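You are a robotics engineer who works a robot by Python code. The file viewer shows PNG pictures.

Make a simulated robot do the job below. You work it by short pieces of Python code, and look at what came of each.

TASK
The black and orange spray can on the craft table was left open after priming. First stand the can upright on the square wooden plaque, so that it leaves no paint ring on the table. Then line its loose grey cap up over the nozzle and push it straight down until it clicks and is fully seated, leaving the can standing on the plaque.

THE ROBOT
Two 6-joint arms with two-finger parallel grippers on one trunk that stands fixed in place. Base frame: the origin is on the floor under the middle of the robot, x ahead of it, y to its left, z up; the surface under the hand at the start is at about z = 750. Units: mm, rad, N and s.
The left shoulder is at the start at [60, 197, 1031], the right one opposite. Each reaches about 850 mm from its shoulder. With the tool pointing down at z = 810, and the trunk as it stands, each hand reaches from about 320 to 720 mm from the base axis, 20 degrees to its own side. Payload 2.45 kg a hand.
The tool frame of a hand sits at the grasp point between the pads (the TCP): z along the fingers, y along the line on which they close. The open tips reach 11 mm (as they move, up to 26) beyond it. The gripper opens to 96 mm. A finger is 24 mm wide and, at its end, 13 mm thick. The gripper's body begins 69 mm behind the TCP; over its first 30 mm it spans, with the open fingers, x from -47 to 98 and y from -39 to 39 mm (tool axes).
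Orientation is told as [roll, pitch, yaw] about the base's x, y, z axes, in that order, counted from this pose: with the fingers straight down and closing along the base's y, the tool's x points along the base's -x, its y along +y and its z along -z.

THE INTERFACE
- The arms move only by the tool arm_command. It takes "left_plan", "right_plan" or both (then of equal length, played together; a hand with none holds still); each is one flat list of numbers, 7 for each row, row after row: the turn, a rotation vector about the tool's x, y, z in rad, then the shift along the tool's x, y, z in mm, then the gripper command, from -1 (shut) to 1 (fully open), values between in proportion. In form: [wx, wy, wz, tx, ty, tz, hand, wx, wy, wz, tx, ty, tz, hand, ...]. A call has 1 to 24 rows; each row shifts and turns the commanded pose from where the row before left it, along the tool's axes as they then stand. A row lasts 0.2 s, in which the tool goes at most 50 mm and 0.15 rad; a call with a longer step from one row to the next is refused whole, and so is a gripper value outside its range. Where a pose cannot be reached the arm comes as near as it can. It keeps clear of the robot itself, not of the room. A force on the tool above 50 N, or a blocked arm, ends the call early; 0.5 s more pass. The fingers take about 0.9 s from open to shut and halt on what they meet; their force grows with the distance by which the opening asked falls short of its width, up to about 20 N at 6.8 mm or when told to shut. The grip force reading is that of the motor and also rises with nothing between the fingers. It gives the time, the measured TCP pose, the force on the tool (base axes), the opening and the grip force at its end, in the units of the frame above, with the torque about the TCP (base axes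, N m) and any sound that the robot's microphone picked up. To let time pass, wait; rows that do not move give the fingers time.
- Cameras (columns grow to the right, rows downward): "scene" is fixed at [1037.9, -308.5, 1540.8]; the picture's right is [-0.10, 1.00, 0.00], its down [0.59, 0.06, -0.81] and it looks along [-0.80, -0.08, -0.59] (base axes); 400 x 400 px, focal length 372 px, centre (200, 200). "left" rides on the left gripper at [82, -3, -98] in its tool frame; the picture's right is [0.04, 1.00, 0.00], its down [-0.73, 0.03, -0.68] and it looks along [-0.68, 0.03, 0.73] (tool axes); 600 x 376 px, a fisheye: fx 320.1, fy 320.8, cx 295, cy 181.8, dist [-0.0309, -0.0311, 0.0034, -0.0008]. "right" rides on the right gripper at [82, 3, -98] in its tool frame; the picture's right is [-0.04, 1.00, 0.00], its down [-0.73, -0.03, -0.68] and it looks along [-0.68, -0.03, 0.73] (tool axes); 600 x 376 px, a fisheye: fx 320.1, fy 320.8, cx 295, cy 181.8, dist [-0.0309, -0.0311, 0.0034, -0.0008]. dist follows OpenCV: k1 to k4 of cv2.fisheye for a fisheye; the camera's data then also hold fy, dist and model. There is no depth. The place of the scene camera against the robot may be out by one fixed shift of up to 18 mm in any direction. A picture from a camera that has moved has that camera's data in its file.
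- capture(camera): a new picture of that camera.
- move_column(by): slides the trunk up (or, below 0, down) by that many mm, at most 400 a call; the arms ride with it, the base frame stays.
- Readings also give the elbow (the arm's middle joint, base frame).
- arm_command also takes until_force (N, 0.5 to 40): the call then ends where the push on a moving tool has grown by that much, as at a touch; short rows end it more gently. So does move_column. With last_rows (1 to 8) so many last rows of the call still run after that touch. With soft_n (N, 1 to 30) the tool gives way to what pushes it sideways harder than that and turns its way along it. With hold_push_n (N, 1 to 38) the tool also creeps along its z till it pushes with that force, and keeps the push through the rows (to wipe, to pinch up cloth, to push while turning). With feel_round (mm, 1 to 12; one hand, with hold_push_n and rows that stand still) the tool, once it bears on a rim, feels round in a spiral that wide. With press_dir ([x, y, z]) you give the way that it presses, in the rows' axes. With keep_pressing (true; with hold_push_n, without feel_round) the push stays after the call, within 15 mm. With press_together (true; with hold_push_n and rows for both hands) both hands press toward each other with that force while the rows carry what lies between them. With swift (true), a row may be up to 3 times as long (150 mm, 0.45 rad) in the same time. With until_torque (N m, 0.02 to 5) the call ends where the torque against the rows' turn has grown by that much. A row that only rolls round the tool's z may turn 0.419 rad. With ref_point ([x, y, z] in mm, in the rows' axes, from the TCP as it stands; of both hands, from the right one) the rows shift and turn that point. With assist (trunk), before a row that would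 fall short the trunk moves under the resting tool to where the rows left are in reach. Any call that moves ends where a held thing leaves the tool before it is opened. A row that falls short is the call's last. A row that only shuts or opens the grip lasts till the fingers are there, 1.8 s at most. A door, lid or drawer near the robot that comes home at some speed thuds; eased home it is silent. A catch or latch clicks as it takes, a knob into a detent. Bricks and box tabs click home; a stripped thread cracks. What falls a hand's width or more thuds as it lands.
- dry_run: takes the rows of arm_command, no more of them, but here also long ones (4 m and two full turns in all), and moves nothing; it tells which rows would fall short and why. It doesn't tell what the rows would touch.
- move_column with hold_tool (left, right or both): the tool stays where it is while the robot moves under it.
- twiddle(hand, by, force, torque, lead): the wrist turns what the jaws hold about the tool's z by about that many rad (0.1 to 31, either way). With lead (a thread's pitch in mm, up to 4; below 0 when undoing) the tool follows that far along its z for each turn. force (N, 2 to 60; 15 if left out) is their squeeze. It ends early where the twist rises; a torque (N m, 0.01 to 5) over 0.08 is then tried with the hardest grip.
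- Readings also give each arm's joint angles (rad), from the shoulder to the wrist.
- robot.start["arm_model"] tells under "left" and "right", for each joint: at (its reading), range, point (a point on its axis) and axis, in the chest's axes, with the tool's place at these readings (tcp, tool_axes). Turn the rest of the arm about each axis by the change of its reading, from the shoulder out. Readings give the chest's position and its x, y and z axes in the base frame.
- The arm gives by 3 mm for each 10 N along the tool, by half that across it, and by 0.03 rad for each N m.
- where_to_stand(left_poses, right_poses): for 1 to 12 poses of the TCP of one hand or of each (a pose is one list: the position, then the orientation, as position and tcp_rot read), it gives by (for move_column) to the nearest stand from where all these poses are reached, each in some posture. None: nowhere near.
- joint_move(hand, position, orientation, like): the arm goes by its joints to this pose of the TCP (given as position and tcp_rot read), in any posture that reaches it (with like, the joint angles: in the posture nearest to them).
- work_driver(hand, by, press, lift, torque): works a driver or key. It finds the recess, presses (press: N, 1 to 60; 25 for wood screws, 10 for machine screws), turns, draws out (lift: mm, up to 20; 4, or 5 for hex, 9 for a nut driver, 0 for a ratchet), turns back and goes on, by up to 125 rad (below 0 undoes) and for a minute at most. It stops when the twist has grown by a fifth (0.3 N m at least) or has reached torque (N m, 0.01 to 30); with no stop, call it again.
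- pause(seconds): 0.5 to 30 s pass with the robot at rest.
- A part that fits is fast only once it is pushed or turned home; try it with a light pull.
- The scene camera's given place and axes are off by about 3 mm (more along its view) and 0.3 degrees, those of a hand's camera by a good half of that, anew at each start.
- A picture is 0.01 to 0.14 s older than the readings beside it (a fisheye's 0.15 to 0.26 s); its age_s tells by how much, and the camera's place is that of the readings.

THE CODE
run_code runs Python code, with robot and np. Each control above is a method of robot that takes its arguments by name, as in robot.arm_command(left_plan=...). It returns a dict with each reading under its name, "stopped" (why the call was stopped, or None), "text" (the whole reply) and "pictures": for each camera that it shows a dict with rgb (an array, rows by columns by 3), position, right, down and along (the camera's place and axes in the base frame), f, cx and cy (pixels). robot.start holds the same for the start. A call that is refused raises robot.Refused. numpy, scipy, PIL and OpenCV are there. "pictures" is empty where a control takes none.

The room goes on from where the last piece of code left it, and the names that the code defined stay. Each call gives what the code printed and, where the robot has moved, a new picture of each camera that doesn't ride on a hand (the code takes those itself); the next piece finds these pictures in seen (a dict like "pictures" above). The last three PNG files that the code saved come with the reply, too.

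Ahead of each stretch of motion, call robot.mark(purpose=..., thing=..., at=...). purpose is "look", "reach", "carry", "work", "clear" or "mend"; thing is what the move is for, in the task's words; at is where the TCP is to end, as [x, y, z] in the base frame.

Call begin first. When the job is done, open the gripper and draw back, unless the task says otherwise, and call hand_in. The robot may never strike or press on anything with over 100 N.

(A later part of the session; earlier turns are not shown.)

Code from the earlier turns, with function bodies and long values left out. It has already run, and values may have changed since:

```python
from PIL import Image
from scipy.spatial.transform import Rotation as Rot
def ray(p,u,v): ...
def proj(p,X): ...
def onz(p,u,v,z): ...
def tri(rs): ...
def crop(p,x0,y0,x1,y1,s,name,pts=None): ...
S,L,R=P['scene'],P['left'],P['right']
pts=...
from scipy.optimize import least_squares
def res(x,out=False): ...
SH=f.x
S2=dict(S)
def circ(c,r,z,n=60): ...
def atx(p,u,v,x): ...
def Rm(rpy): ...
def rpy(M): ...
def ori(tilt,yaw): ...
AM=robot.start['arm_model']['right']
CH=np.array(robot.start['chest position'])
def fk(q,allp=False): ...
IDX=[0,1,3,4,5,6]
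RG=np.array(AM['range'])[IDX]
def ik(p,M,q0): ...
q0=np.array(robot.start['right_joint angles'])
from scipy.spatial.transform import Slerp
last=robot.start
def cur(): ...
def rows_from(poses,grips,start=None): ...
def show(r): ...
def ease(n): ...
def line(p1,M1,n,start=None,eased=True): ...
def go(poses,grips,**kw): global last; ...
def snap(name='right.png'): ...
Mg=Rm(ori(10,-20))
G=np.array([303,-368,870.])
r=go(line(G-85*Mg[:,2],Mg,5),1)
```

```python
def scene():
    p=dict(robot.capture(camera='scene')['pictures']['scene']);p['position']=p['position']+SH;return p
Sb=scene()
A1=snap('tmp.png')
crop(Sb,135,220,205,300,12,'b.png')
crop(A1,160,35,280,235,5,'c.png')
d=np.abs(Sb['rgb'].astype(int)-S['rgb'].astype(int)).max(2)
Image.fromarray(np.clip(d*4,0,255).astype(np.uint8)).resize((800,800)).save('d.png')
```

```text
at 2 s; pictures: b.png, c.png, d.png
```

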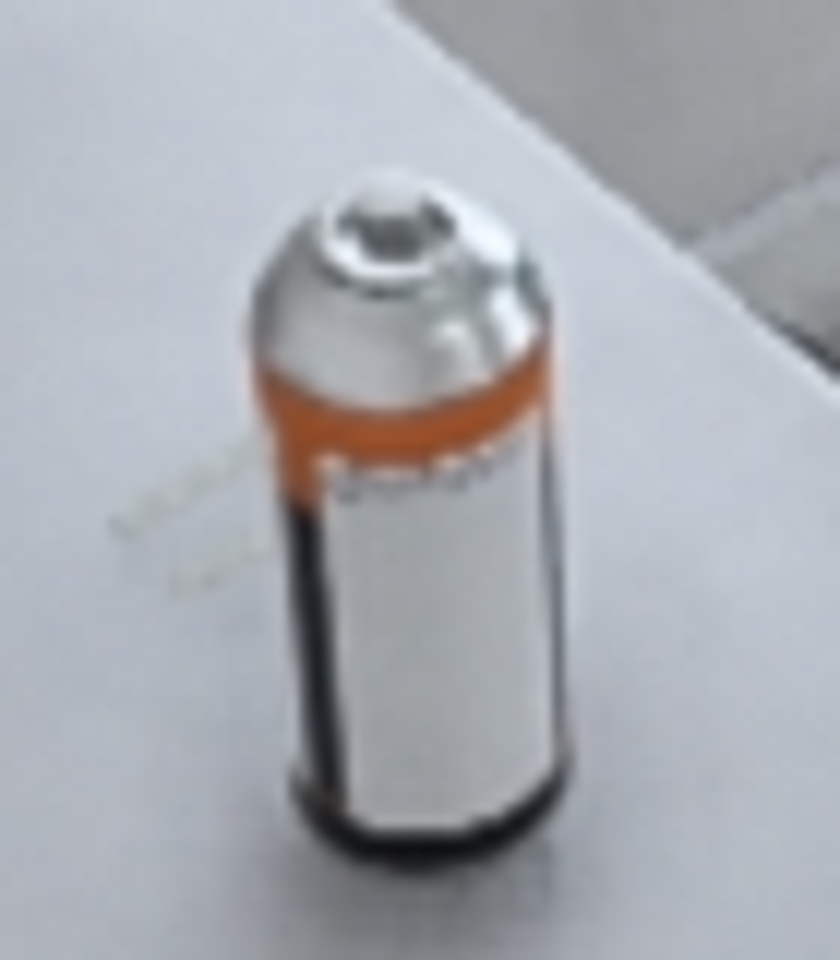

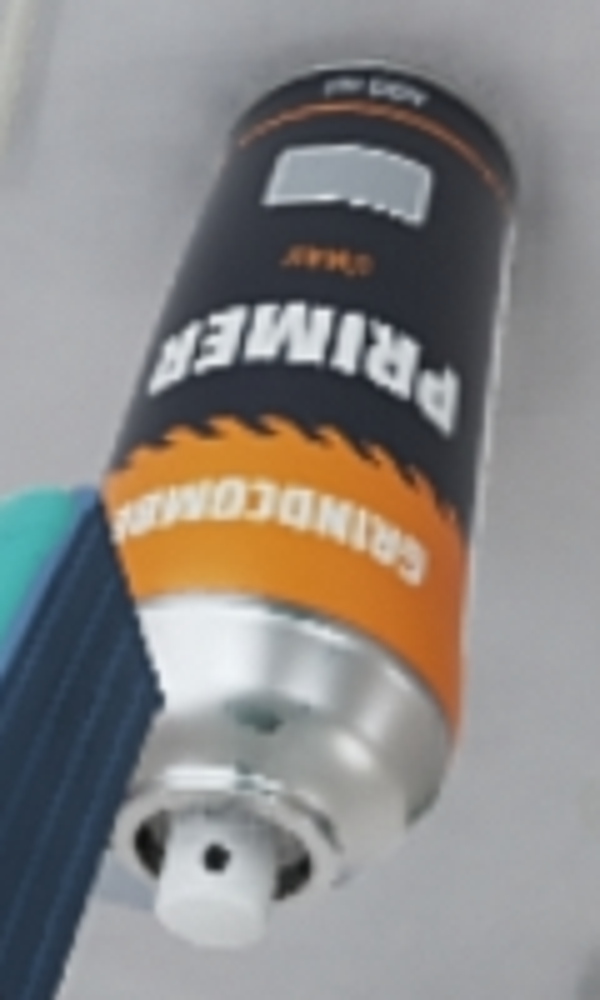

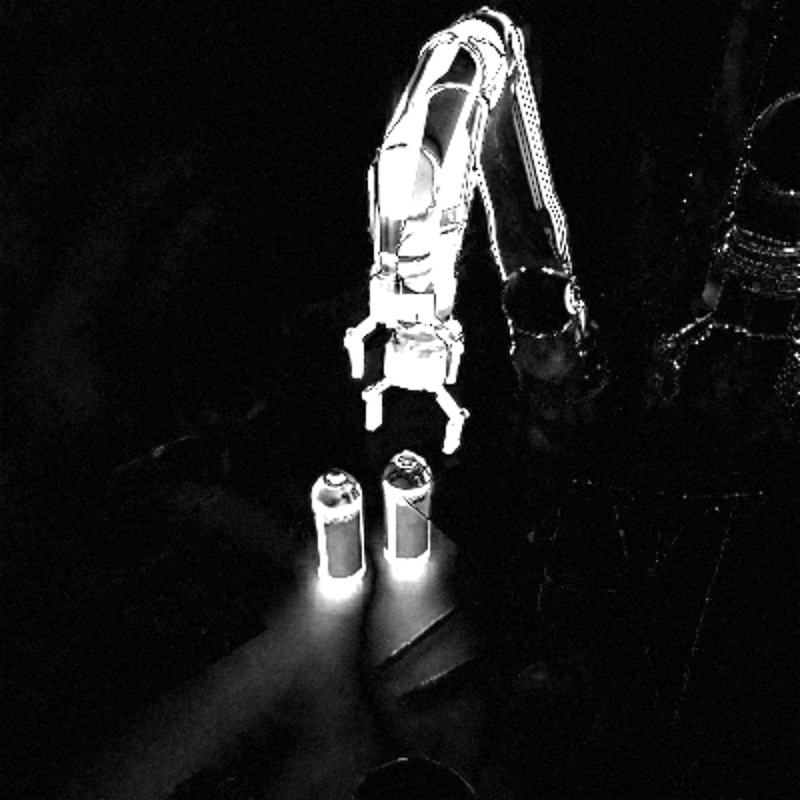

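```python
print('nozzle',tri([ray(Sb,135+384/12,220+190/12),ray(A1,160+208/5,35+920/5)]))
print('scene base',onz(Sb,135+425/12,220+872/12,749),onz(Sb,135+290/12,220+785/12,749),onz(Sb,135+573/12,220+765/12,749))
def axdist(o,d,c):
    n=np.cross(d,[0,0,1.]);n/=np.linalg.norm(n)
    return abs((np.r_[c[:2],0]-o)@n)
cp=lambda u,v:(160+u/5,35+v/5)
sil=[cp(*a) for a in [(222,160),(163,320),(113,460),(519,215),(497,380),(470,560),(464,700)]]
base=[cp(*a) for a in [(235,122),(290,78),(360,62),(440,80),(500,140)]]
ring=[cp(*a) for a in [(140,598),(220,591),(300,606),(380,645),(440,710)]]
def rr(x):
    c=x[:2];e=[]
    for s in sil: e.append(axdist(*ray(A1,*s),c)-x[2])
    for s in base: e.append(np.linalg.norm(onz(A1,*s,750)[:2]-c)-x[2])
    for s in ring: e.append(np.linalg.norm(onz(A1,*s,x[3])[:2]-c)-x[4])
    return e
f=least_squares(rr,[335,-455,32.5,890,31]);print(f.x,f.fun)
# plaque from two hand pictures + scene
pl2=[(73,242),(184,281),(183,360),(85,327)]
X=[]
for k,b in zip(['pl1','pl2','pl3','pl4'],pl2):
    s,l,r=pts[k]
    x,e=tri([ray(S2,s[0]/3,s[1]/3),ray(R,r[0]/2,r[1]/2),ray(A1,b[0]/2,b[1]/2)]);X.append(x);print(x,np.array(e))
print(np.mean(X,0))
crop(A1,0,30,110,190,6,'c.png',np.r_[proj(A1,np.array(X)),proj(A1,circ([173,-694],31,750)),proj(A1,circ([173,-694],29.5,800))]-.5)
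```

```text
nozzle (array([ 346.01 , -456.5  ,  925.979]), [np.float64(0.10529303770148302), np.float64(0.10529303770129043)])
scene base [ 376.005 -451.462  749.   ] [ 354.128 -486.342  749.   ] [ 341.844 -422.614  749.   ]
[ 345.298 -454.942   31.945  893.56    30.397] [-0.166 -0.553 -0.358  0.889  0.379 -0.879  0.377  0.702  0.041  0.061
  0.137 -0.629  0.499  0.196 -0.169 -0.472 -0.053]
[ 250.876 -753.674  759.371] [0.386 1.639 1.824]
[ 334.447 -685.895  761.55 ] [1.26  1.348 1.265]
[ 400.716 -772.033  758.857] [1.288 2.543 2.885]
[ 317.503 -839.159  759.42 ] [1.582 1.564 3.015]
[ 325.885 -762.69   759.8  ]
at 2 s; pictures: c.png
```

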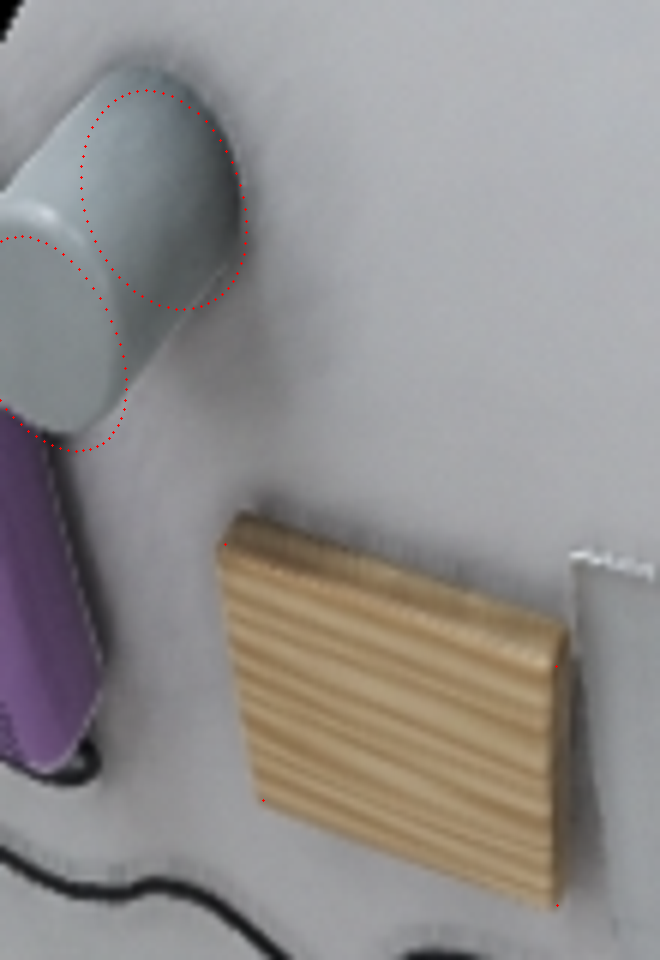

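```python
Mg=Rm(ori(10,-45))
G=np.array([345.5,-455.3,870.])
robot.mark(purpose='reach',thing='spray can',at=list(map(float,G)))
ps=line(G-85*Mg[:,2],Mg,5)
ps=[(p+[0,0,dz],M) for (p,M),dz in zip(ps,[5,8,8,5,0])]
r=go(ps,1)
A2=snap()
crop(A2,220,0,380,200,5,'c.png',np.r_[proj(A2,circ(G,32,750)),proj(A2,circ(G,30.4,893)),proj(A2,circ(G,8,926,20))]-.5)
```

```text
stopped None t 3.7
   right_position [334.6, -446.1, 952.9]
   right_tcp_rot [-0.007, -0.173, -0.783]
   right_contact_force [1.2, 0.1, -0.8]
   right_torque [0.02, -0.01, 0.01]
   right_width 95.9
   right_finger_force 0.1
   right_joint angles [0.567, 0.002, 0.0, 2.143, -0.525, 0.695, 0.553]
   chest position [0.7, -1.0, 1029.5]
  EX right joints allow a turn about the tool's z of [2.443, -3.491]
at 4 s; pictures: scene, right.png, c.png
```

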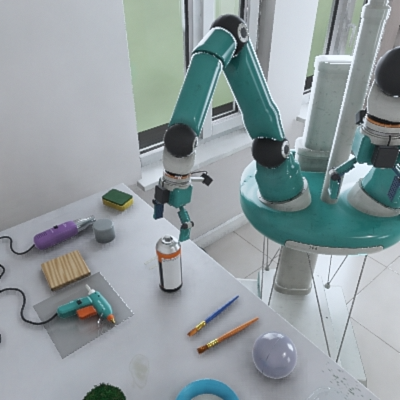

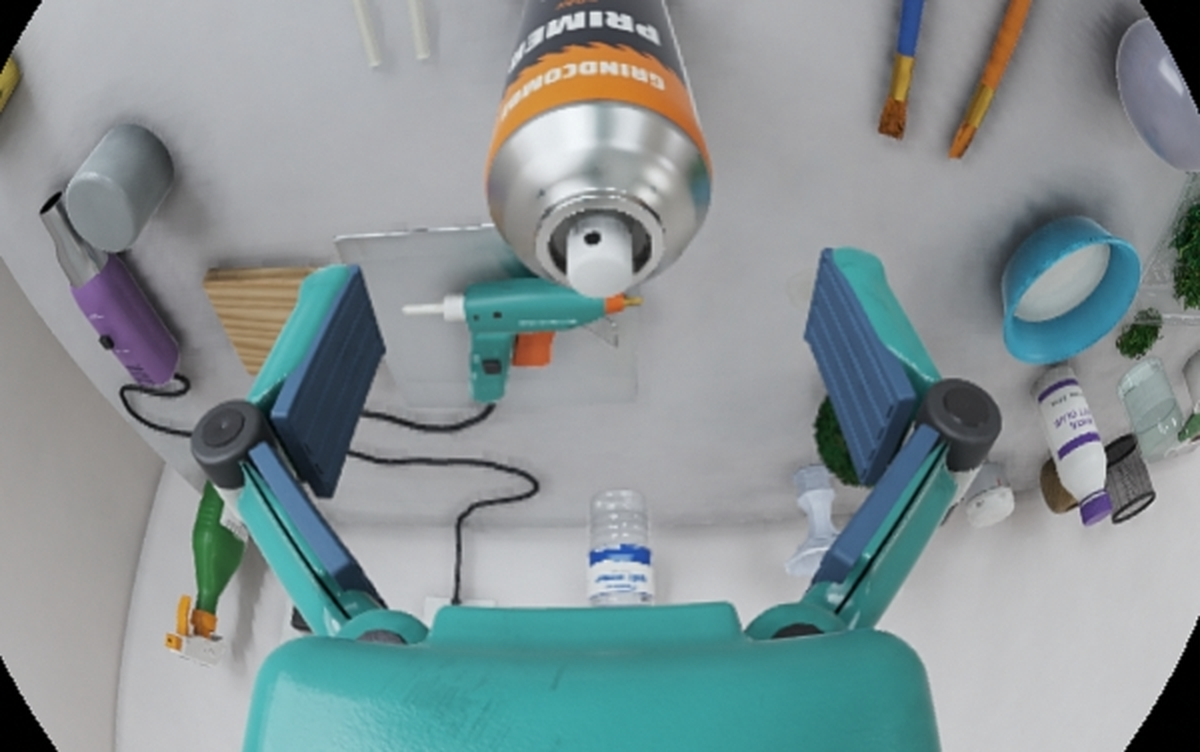

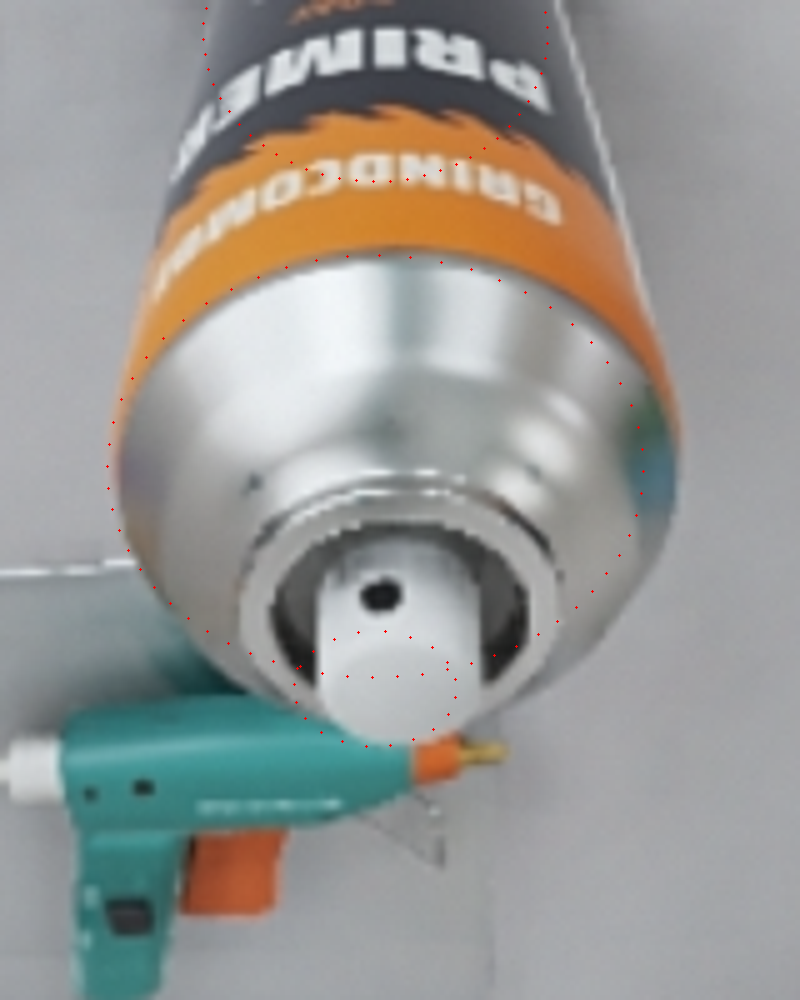

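```python
crop(A2,90,120,210,260,7,'a.png')
crop(A2,390,112,510,252,7,'b.png')
crop(A2,10,50,110,150,9,'c.png')
print(tri([ray(A2,220+400/5,695/5),ray(A1,160+208/5,35+920/5)]))
print(tri([ray(A2,220+400/5,695/5),ray(Sb,135+384/12,220+190/12)]))
p,M=A2['tcp']
print(M.T@(A2['position']-p),M.T@A2['right'],M.T@A2['down'],M.T@A2['along'])
```

```text
(array([ 347.848, -456.164,  924.929]), [np.float64(1.4138928153628063), np.float64(1.4138928153629533)])
(array([ 347.481, -455.216,  926.541]), [np.float64(1.282587277945184), np.float64(1.2825872779455243)])
[  80.799    5.187 -100.345] [-0.041  0.999  0.   ] [-0.734 -0.03  -0.678] [-0.678 -0.029  0.735]
at 4 s; pictures: a.png, b.png, c.png
```

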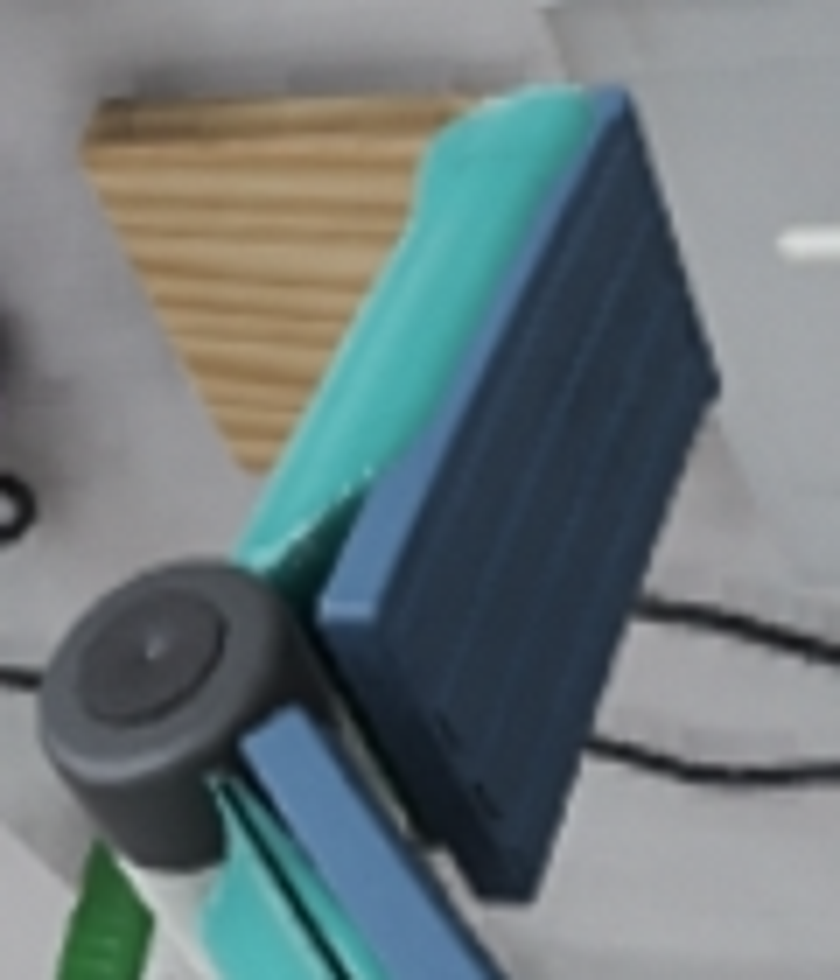

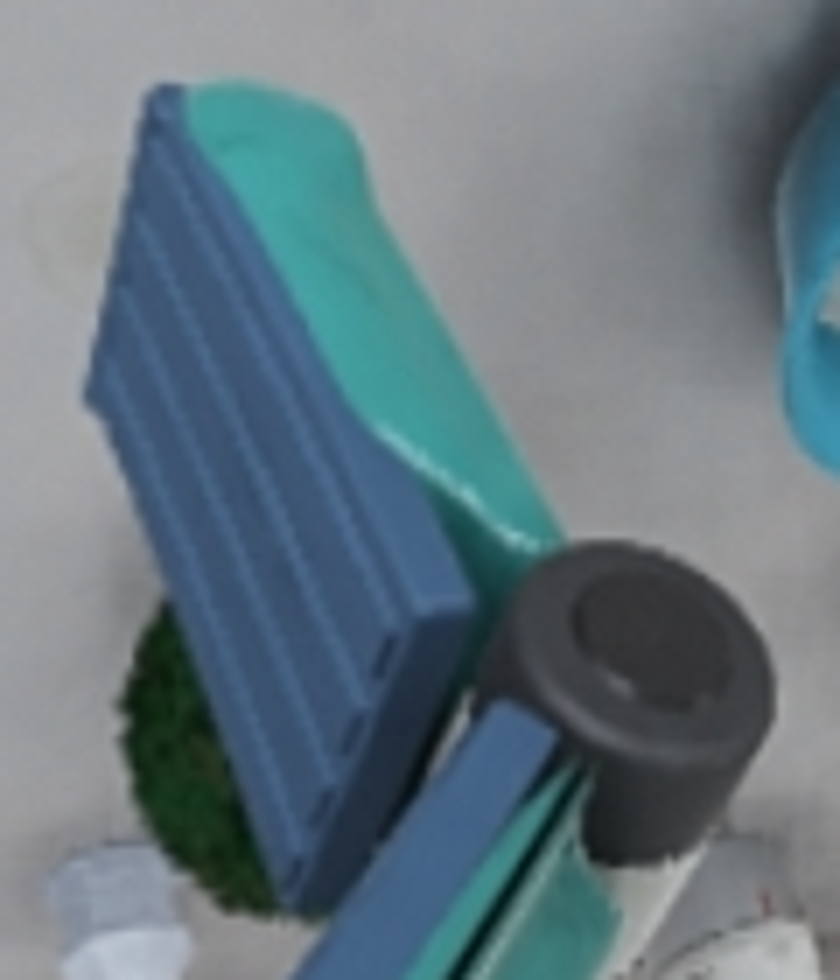

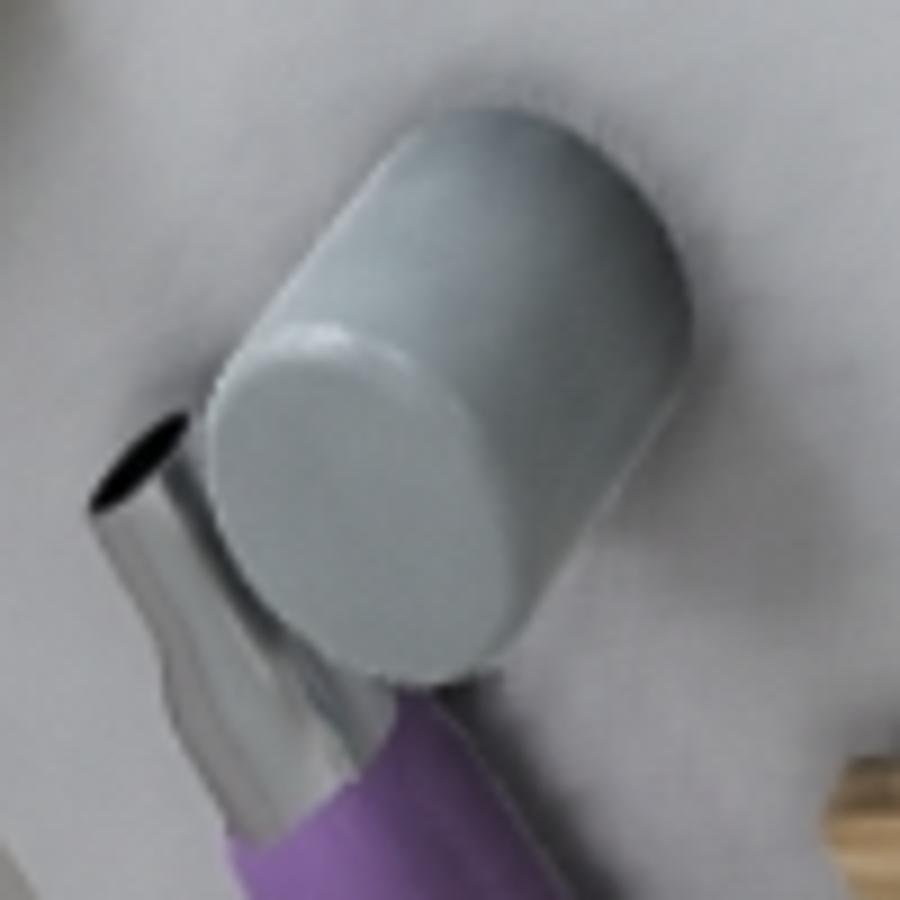

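```python
r=robot.capture(camera='right');print(r.keys());print(r['text'])
print({k:v for k,v in r['pictures']['right'].items() if k!='rgb'})
print({k:v for k,v in A2.items() if k!='rgb'})
for pic,(p,M) in [(R,(np.array(robot.start['right_position']),Rm(robot.start['right_tcp_rot']))),(A1,A1['tcp'])]:
    print(M.T@(pic['position']-p),M.T@pic['right'],M.T@pic['down'],M.T@pic['along'])
print(G-85*Mg[:,2])
```

```text
dict_keys(['stopped', 'text', 'taken', 'pictures'])
taken
{'position': array([ 270.1, -373.6, 1037.8]), 'right': array([ 0.735,  0.678, -0.   ]), 'down': array([ 0.412, -0.446,  0.795]), 'along': array([ 0.539, -0.584, -0.607]), 'f': 320.1, 'cx': 295.0, 'cy': 181.8, 'fy': 320.8, 'dist': array([-0.031, -0.031,  0.003, -0.001]), 'model': 'fisheye', 'age_s': 0.164}
{'position': array([ 270.1, -373.6, 1037.8]), 'right': array([ 0.735,  0.678, -0.   ]), 'down': array([ 0.412, -0.446,  0.795]), 'along': array([ 0.539, -0.584, -0.607]), 'f': 320.1, 'cx': 295.0, 'cy': 181.8, 'fy': 320.8, 'dist': array([-0.031, -0.031,  0.003, -0.001]), 'model': 'fisheye', 'age_s': 0.164, 'tcp': (array([ 334.6, -446.1,  952.9]), array([[-0.698,  0.706,  0.117],
       [ 0.695,  0.708, -0.126],
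       [-0.172, -0.007, -0.985]]))}
[ 81.505   1.52  -98.265] [-0.039  0.999 -0.001] [-0.735 -0.029 -0.677] [-0.676 -0.025  0.736]
[ 81.252   3.094 -96.925] [-0.042  0.999  0.002] [-0.733 -0.029 -0.679] [-0.678 -0.03   0.734]
[ 335.063 -444.863  953.709]
at 4 s; pictures: none, as the robot has not moved
```

```python
def orth(Rc):
    U,_,V=np.linalg.svd(Rc);return U@V
Rc0=orth(np.array([[-0.041,0.999,0.0],[-0.734,-0.030,-0.678],[-0.678,-0.028,0.735]]).T)
def toolcam(pos=(81.6,3.3,-98),Rc=Rc0,pic=None):
    c={k:A2[k] for k in('f','fy','cx','cy','dist','model')}
    c.update(position=np.array(pos,float),right=Rc[:,0],down=Rc[:,1],along=Rc[:,2])
    if pic is not None:c['rgb']=pic['rgb']
    return c
TC=toolcam()
la=lambda u,v:(90+u/7,120+v/7); ra=lambda u,v:(390+u/7,112+v/7)
prs=[(la(628,88),ra(148,88)),(la(722,390),ra(83,398)),(la(532,902),ra(283,908)),(la(380,612),ra(412,610)),(la(150,657),ra(655,638))]
def aty(c,u,v,y):
    o,d=ray(c,u,v);return o+d*(y-o[1])/d[1]
for a,b in prs[:4]: print(aty(TC,*a,-48),aty(TC,*b,48))
for a,b in prs:
    # symmetric centre: same (x,z) range for both
    o,d1=ray(TC,*a);_,d2=ray(TC,*b)
    t1=d1[1]/np.hypot(d1[0],d1[2]);t2=d2[1]/np.hypot(d2[0],d2[2])
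    rho=95.9/(t2-t1)
    print('rho',rho,'mid y',o[1]+rho*(t1+t2)/2,'ang',np.degrees(np.arctan2(-d1[0],d1[2])),np.degrees(np.arctan2(-d2[0],d2[2])))
```

```text
[ 12.846 -48.      9.114] [13.573 48.     8.057]
[-11.573 -48.      9.294] [-10.3    48.      8.124]
[ -8.304 -48.    -34.783] [ -7.147  48.    -35.361]
[ 13.833 -48.    -34.499] [ 14.851  48.    -35.593]
rho 126.54910245626775 mid y 0.24521416397492857 ang 32.695416629476746 32.676814897319865
rho 141.15057429184404 mid y 0.29372809832443236 ang 40.97058985938494 40.89146791674027
rho 109.19177636566748 mid y 0.2828154217984542 ang 54.88679680197852 54.785050190975
rho 92.07326244513231 mid y 0.3896499693052653 ang 46.86129349678816 46.92527351593416
rho 71.65041316338032 mid y 0.9960404030603511 ang 48.22644368646593 48.158695030885546
at 4 s; pictures: none, as the robot has not moved
```

```python
CAMP=np.array([80.8,3.0,-97.0])
def relcam(pic,M):
    # camera in world axes, origin at the TCP
    c=toolcam(M@CAMP,M@Rc0,pic);return c
C2=relcam(A2,Mg)
cp=lambda u,v:(220+u/5,v/5)
sil=[cp(*a) for a in [(207,20),(185,130),(155,240),(125,360),(562,10),(600,130),(640,260),(672,370)]]
ring=[cp(*a) for a in [(135,385),(190,315),(280,265),(400,245),(500,262),(590,310),(660,395)]]
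cup=[cp(*a) for a in [(238,620),(562,618),(400,490),(285,530),(520,533)]]
noz=[cp(*a) for a in [(317,690),(484,688),(400,745),(345,732),(455,730)]]
def rr(x):
    c=x[:2];e=[]
    for s in sil: e.append(axdist(*ray(C2,*s),c)-32.5)
    for s in ring: e.append(np.linalg.norm(onz(C2,*s,x[2])[:2]-c)-x[3])
    for s in cup: e.append(np.linalg.norm(onz(C2,*s,x[4])[:2]-c)-x[5])
    for s in noz: e.append(np.linalg.norm(onz(C2,*s,x[6])[:2]-c)-x[7])
    return e
f=least_squares(rr,[10,-10,-60,31,-40,16,-28,8]);print(f.x,f.fun)
print('can axis',f.x[:2]+(G-85*Mg[:,2])[:2],'z',f.x[[2,4,6]]+953.7)
```

```text
[ 11.142  -8.162 -61.281  31.39  -39.237  16.46  -29.272   8.163] [-0.252 -1.007 -0.333  0.12   0.364  0.247  0.344  0.428  0.336  0.424
  0.183  0.018 -0.231 -0.456 -0.274  0.196 -0.081  0.231 -0.007 -0.339
  0.269 -0.315 -0.026  0.306 -0.234]
can axis [ 346.205 -453.025] z [892.419 914.463 924.428]
at 4 s; pictures: none, as the robot has not moved
```

```python
p,M=cur()
C2=relcam(A2,M)
f=least_squares(rr,[10,-10,-60,31,-40,16,-28,8]);print(f.x)
G=p+np.r_[f.x[:2],f.x[6]-54]
print(G)
r=go(line(G,Mg,5),[1,1,1,0.9,0.75])
A3=snap()
```

```text
[ 10.608  -8.385 -61.045  31.381 -39.062  16.445 -29.124   8.134]
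[ 345.208 -454.485  869.776]
stopped None t 5.2
   right_position [344.6, -454.6, 869.0]
   right_tcp_rot [0.005, -0.178, -0.785]
   right_contact_force [0.0, 0.8, -0.1]
   right_torque [0.0, 0.0, -0.02]
   right_width 84.1
   right_finger_force 0.1
   right_joint angles [0.654, 0.211, 0.0, 2.189, -0.723, 0.436, 0.723]
   chest position [0.8, -1.1, 1029.5]
  EX right joints allow a turn about the tool's z of [2.269, -3.665]
at 5 s; pictures: scene, right.png
```

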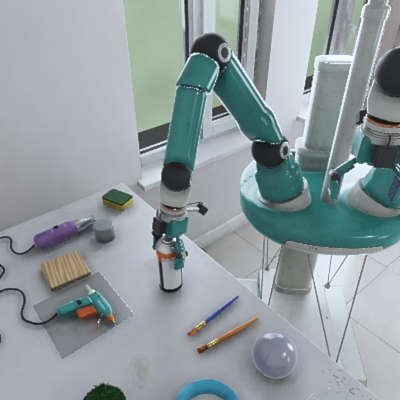

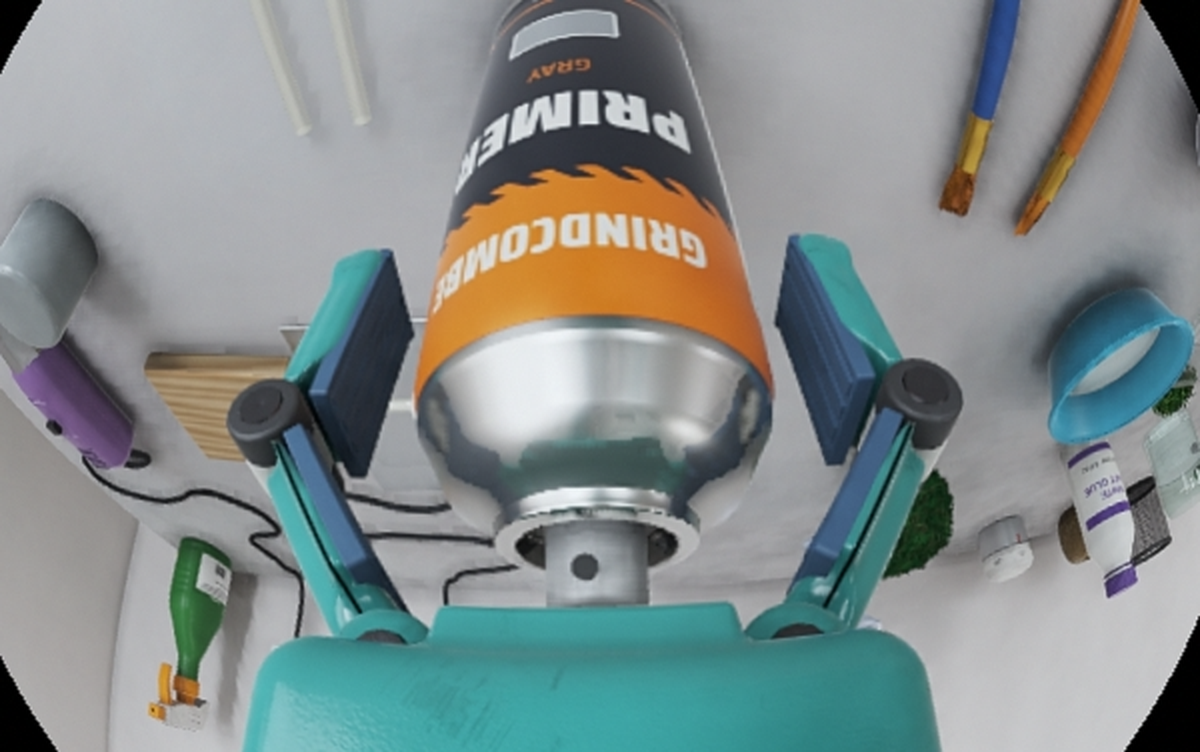

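```python
r=robot.arm_command(right_plan=[0,0,0,0,0,0,-1]);last=r;show(r)
A4=snap()
pG,MG=cur()
# plaque's near edge from the last two views
for nm,pic,uv in [('A2',A2,(90+80/7,120+150/7)),('A3',A3,(145/2,369/2))]:
    print(nm,onz(pic,*uv,761),tri([ray(pic,*uv),ray(S2,pts['pl1'][0][0]/3,pts['pl1'][0][1]/3)]))
```

```text
stopped None t 6.3
   right_position [346.2, -454.9, 870.4]
   right_tcp_rot [0.006, -0.18, -0.784]
   right_contact_force [2.5, 0.0, 1.4]
   right_torque [0.03, -0.03, -0.01]
   right_width 65.4
   right_finger_force 19.8
   right_joint angles [0.653, 0.209, 0.0, 2.189, -0.717, 0.438, 0.719]
   chest position [0.9, -1.0, 1029.5]
  EX left_mean force [-0.14, -0.03, 0.03]
  EX right_mean force [0.68, 0.26, 0.12]
  EX right joints allow a turn about the tool's z of [2.269, -3.665]
A2 [ 253.206 -756.081  761.   ] (array([ 253.691, -752.595,  762.659]), [np.float64(0.7819727997744086), np.float64(0.781972799774431)])
A3 [ 252.329 -755.266  761.   ] (array([ 252.819, -752.914,  761.65 ]), [np.float64(0.6048956042235192), np.float64(0.604895604223446)])
at 6 s; pictures: scene, right.png
```

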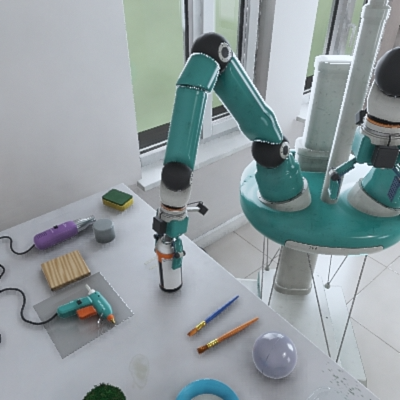

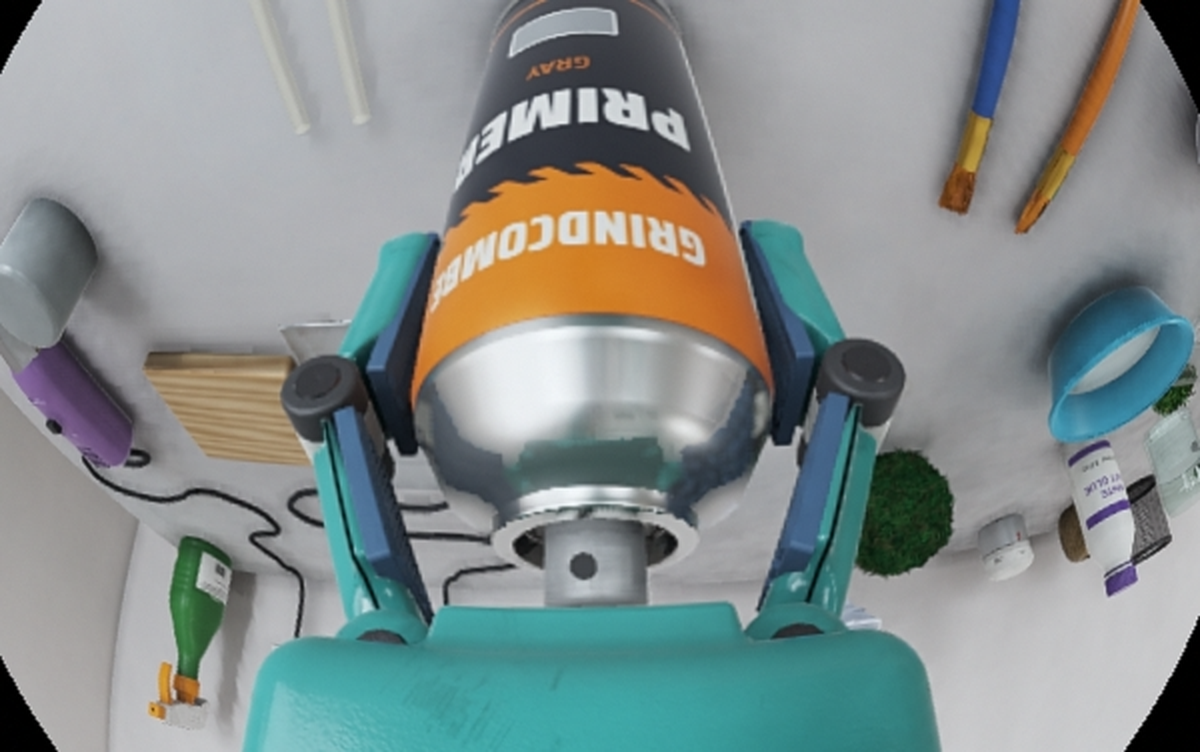

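```python
from scipy.interpolate import BSpline
def curve(ctrl,M1,n,rot_span=(0,1),start=None):
    p,M=start if start is not None else cur()
    C=np.array([p]+[np.array(c,float) for c in ctrl]);k=min(3,len(C)-1) if len(C)!=5 else 2
    kn=np.r_[[0]*k,np.linspace(0,1,len(C)-k+1),[1]*k]
    d=BSpline(kn,C,k)(np.linspace(0,1,400))
    s=np.r_[0,np.cumsum(np.linalg.norm(np.diff(d,axis=0),axis=1))];s/=s[-1]
    sl=Slerp([0,1],Rot.from_matrix([M,M1]))
    t=np.arange(1,n+1)/n;ts=0.3*t+0.7*(3*t**2-2*t**3)
    return [(np.array([np.interp(u,s,d[:,i]) for i in range(3)]),sl(np.clip((u-rot_span[0])/(rot_span[1]-rot_span[0]),0,1)).as_matrix()) for u in ts]
PL=np.array([326.,-761.])
Mp=Rot.from_euler('z',np.radians(-20)).as_matrix()@MG
ps=curve([pG+[0,0,65],[336,-600,945],[PL[0],PL[1],945],[PL[0],PL[1],900]],Mp,14,(0.08,0.92))
for p,M in ps: print(p)
print(robot.dry_run(right_plan=rows_from(ps,[-1]*len(ps)))['text'])
robot.mark(purpose='carry',thing='spray can',at=[326.,-761.,882.])
r=go(ps,-1)
A5=snap()
Sc=scene()
crop(Sc,20,180,140,310,8,'a.png',np.r_[proj(Sc,circ(PL,33,761,40))]-.5)
```

```text
[ 346.155 -455.545  882.112]
[ 345.856 -459.8    900.116]
[ 344.933 -472.918  920.233]
[ 343.207 -497.48   934.66 ]
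[ 340.992 -528.987  940.301]
[ 338.619 -563.301  942.255]
[ 336.237 -598.78   943.697]
[ 333.921 -634.281  944.593]
[ 331.739 -668.661  944.974]
[ 329.742 -700.757  944.181]
[ 327.992 -728.922  938.881]
[ 326.69  -749.896  927.217]
[ 326.096 -759.456  911.595]
[ 326. -761.  900.]
every row is in reach
stopped None t 9.7
   right_position [325.2, -759.7, 899.4]
   right_tcp_rot [-0.002, -0.177, -1.132]
   right_contact_force [1.3, -0.3, -3.5]
   right_torque [0.01, -0.01, -0.03]
   right_width 65.4
   right_finger_force 19.6
   right_joint angles [1.08, 0.695, 0.0, 0.901, -0.19, 1.061, 0.093]
   chest position [0.9, -1.4, 1029.5]
  EX right joints allow a turn about the tool's z of [2.793, -2.967]
at 10 s; pictures: scene, right.png, a.png
```

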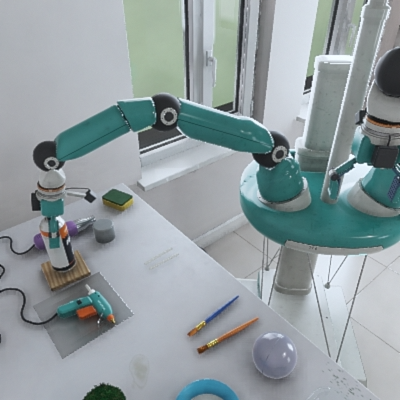

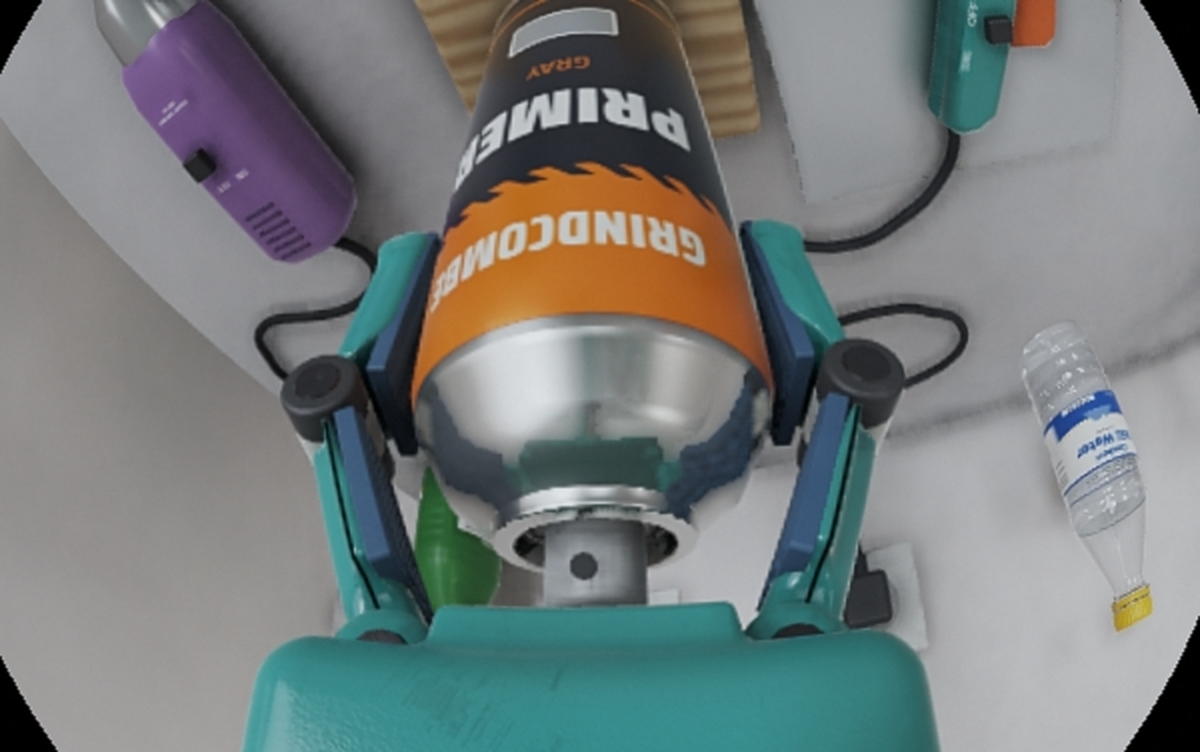

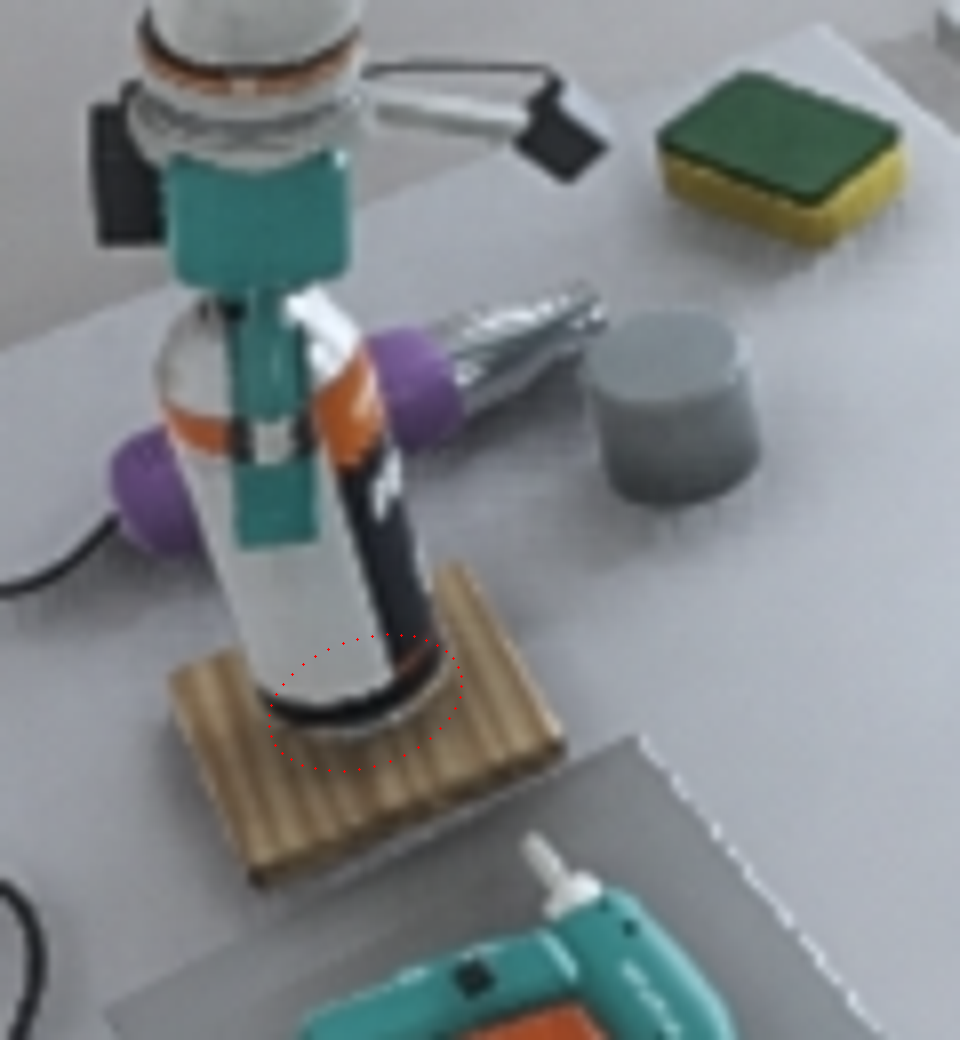

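```python
print(onz(A5,761/2,130/2,761))
p,M=cur()
r=go(line([326,-761,875],Mp,5,eased=False),-1,until_force=3.0)
print(r['text'])
A6=snap()
```

```text
[ 405.366 -767.682  761.   ]
stopped stopped in row 5 (right hand): the force on the tool changed by as much as was asked; the commanded pose now lies on the row's line, as far along as the tool got t 11.1
   right_position [326.5, -760.7, 887.3]
   right_tcp_rot [0.004, -0.179, -1.135]
   right_contact_force [0.3, 0.4, -3.9]
   right_torque [-0.02, 0.01, -0.01]
   right_width 65.4
   right_finger_force 19.9
   right_joint angles [1.086, 0.709, 0.0, 0.915, -0.183, 1.03, 0.089]
   chest position [0.9, -1.2, 1029.3]
  EX right joints allow a turn about the tool's z of [2.793, -2.967]
  EX stopped in row 5 (right hand) the force on the tool changed by as much as was asked; the commanded pose now lies on the row's line, as far along as the tool got
t: 11.1
left_position: [434.6, -58.9, 1145.3]
left_tcp_rot: [0.0, 0.002, 0.0]
left_contact_force: [0.5, -0.2, -0.5]
left_torque: [0.01, 0.0, 0.02]
left_width: 95.9
left_finger_force: 0.0
left_joint angles: [-0.763, 0.649, 0.0, 1.101, -0.251, 1.637, 0.777]
left_elbow: [226.8, 130.0, 1312.5]
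right_position: [326.5, -760.7, 887.3]
right_tcp_rot: [0.004, -0.179, -1.135]
right_contact_force: [0.3, 0.4, -3.9]
right_torque: [-0.02, 0.01, -0.01]
right_width: 65.4
right_finger_force: 19.9
right_joint angles: [1.086, 0.709, 0.0, 0.915, -0.183, 1.03, 0.089]
right_elbow: [170.9, -479.8, 1174.6]
right joints allow a turn about the tool's z of: [2.793, -2.967]
trunk travel left (down, up): [-506.0, 84.0]
chest position: [0.9, -1.2, 1029.3]
chest axes: [[1.0, 0.0, -0.0006], [0.0, 1.0, 0.0001], [0.0006, -0.0001, 1.0]]
stopped in row 5 (right hand): the force on the tool changed by as much as was asked; the commanded pose now lies on the row's line, as far along as the tool got
at 11 s; pictures: scene, right.png
```

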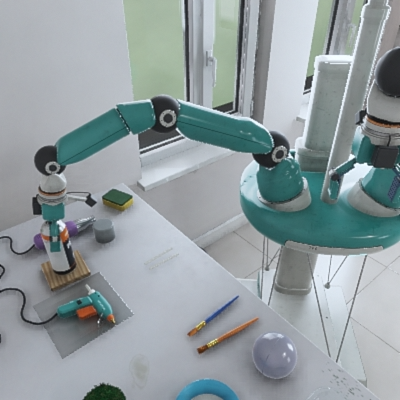

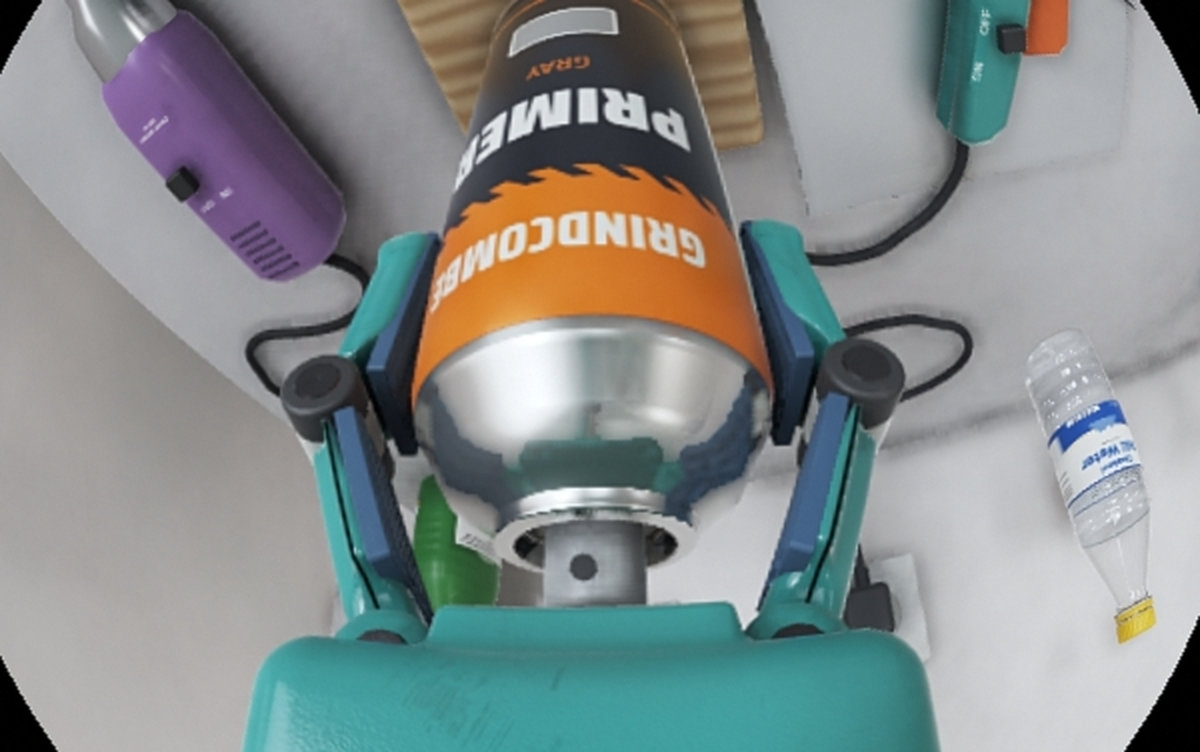

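```python
p,M=cur()
r=go([(p+[0,0,-2.0],M)]*3,-1)
```

```text
stopped None t 11.8
   right_position [326.4, -761.1, 887.1]
   right_tcp_rot [0.008, -0.182, -1.134]
   right_contact_force [0.8, 0.6, 0.8]
   right_torque [0.01, -0.01, 0.0]
   right_width 65.4
   right_finger_force 19.8
   right_joint angles [1.087, 0.71, 0.0, 0.913, -0.182, 1.03, 0.087]
   chest position [0.9, -1.1, 1029.5]
  EX left_mean force [0.22, 0.05, 0.09]
  EX right_mean force [0.72, 1.1, -0.42]
  EX right joints allow a turn about the tool's z of [2.793, -2.967]
at 12 s; pictures: scene
```

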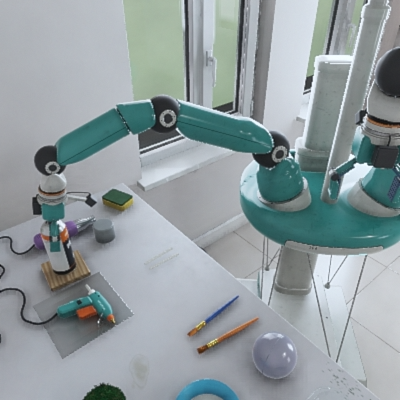

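```python
A6=snap('tmp.png')
pP,MP=cur()
robot.mark(purpose='clear',thing='spray can',at=[326.,-761.,975.])
r=robot.arm_command(right_plan=[0,0,0,0,0,0,0.85]);last=r;show(r)
A7=snap('a.png')
Mc=Rm(ori(10,-65))
r=go(line([326,-761,975],Mc,4),0.85)
A8=snap()
```

```text
stopped None t 12.6
   right_position [327.0, -762.3, 885.0]
   right_tcp_rot [0.005, -0.18, -1.135]
   right_contact_force [0.4, -0.5, 0.3]
   right_torque [0.0, 0.0, 0.01]
   right_width 89.1
   right_finger_force 0.1
   right_joint angles [1.087, 0.717, 0.0, 0.904, -0.182, 1.031, 0.087]
   chest position [0.7, -1.1, 1029.5]
  EX left_mean force [0.08, -0.38, -0.33]
  EX right_mean force [0.49, 0.25, 0.25]
  EX right joints allow a turn about the tool's z of [2.793, -2.967]
stopped None t 13.9
   right_position [328.1, -759.5, 975.5]
   right_tcp_rot [0.008, -0.174, -1.135]
   right_contact_force [0.1, 0.4, -0.3]
   right_torque [0.0, 0.01, -0.01]
   right_width 89.1
   right_finger_force 0.0
   right_joint angles [1.058, 0.66, 0.0, 0.709, -0.173, 1.293, 0.07]
   chest position [0.9, -1.1, 1029.4]
  EX right joints allow a turn about the tool's z of [2.793, -2.967]
at 14 s; pictures: scene, tmp.png, a.png, right.png
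```

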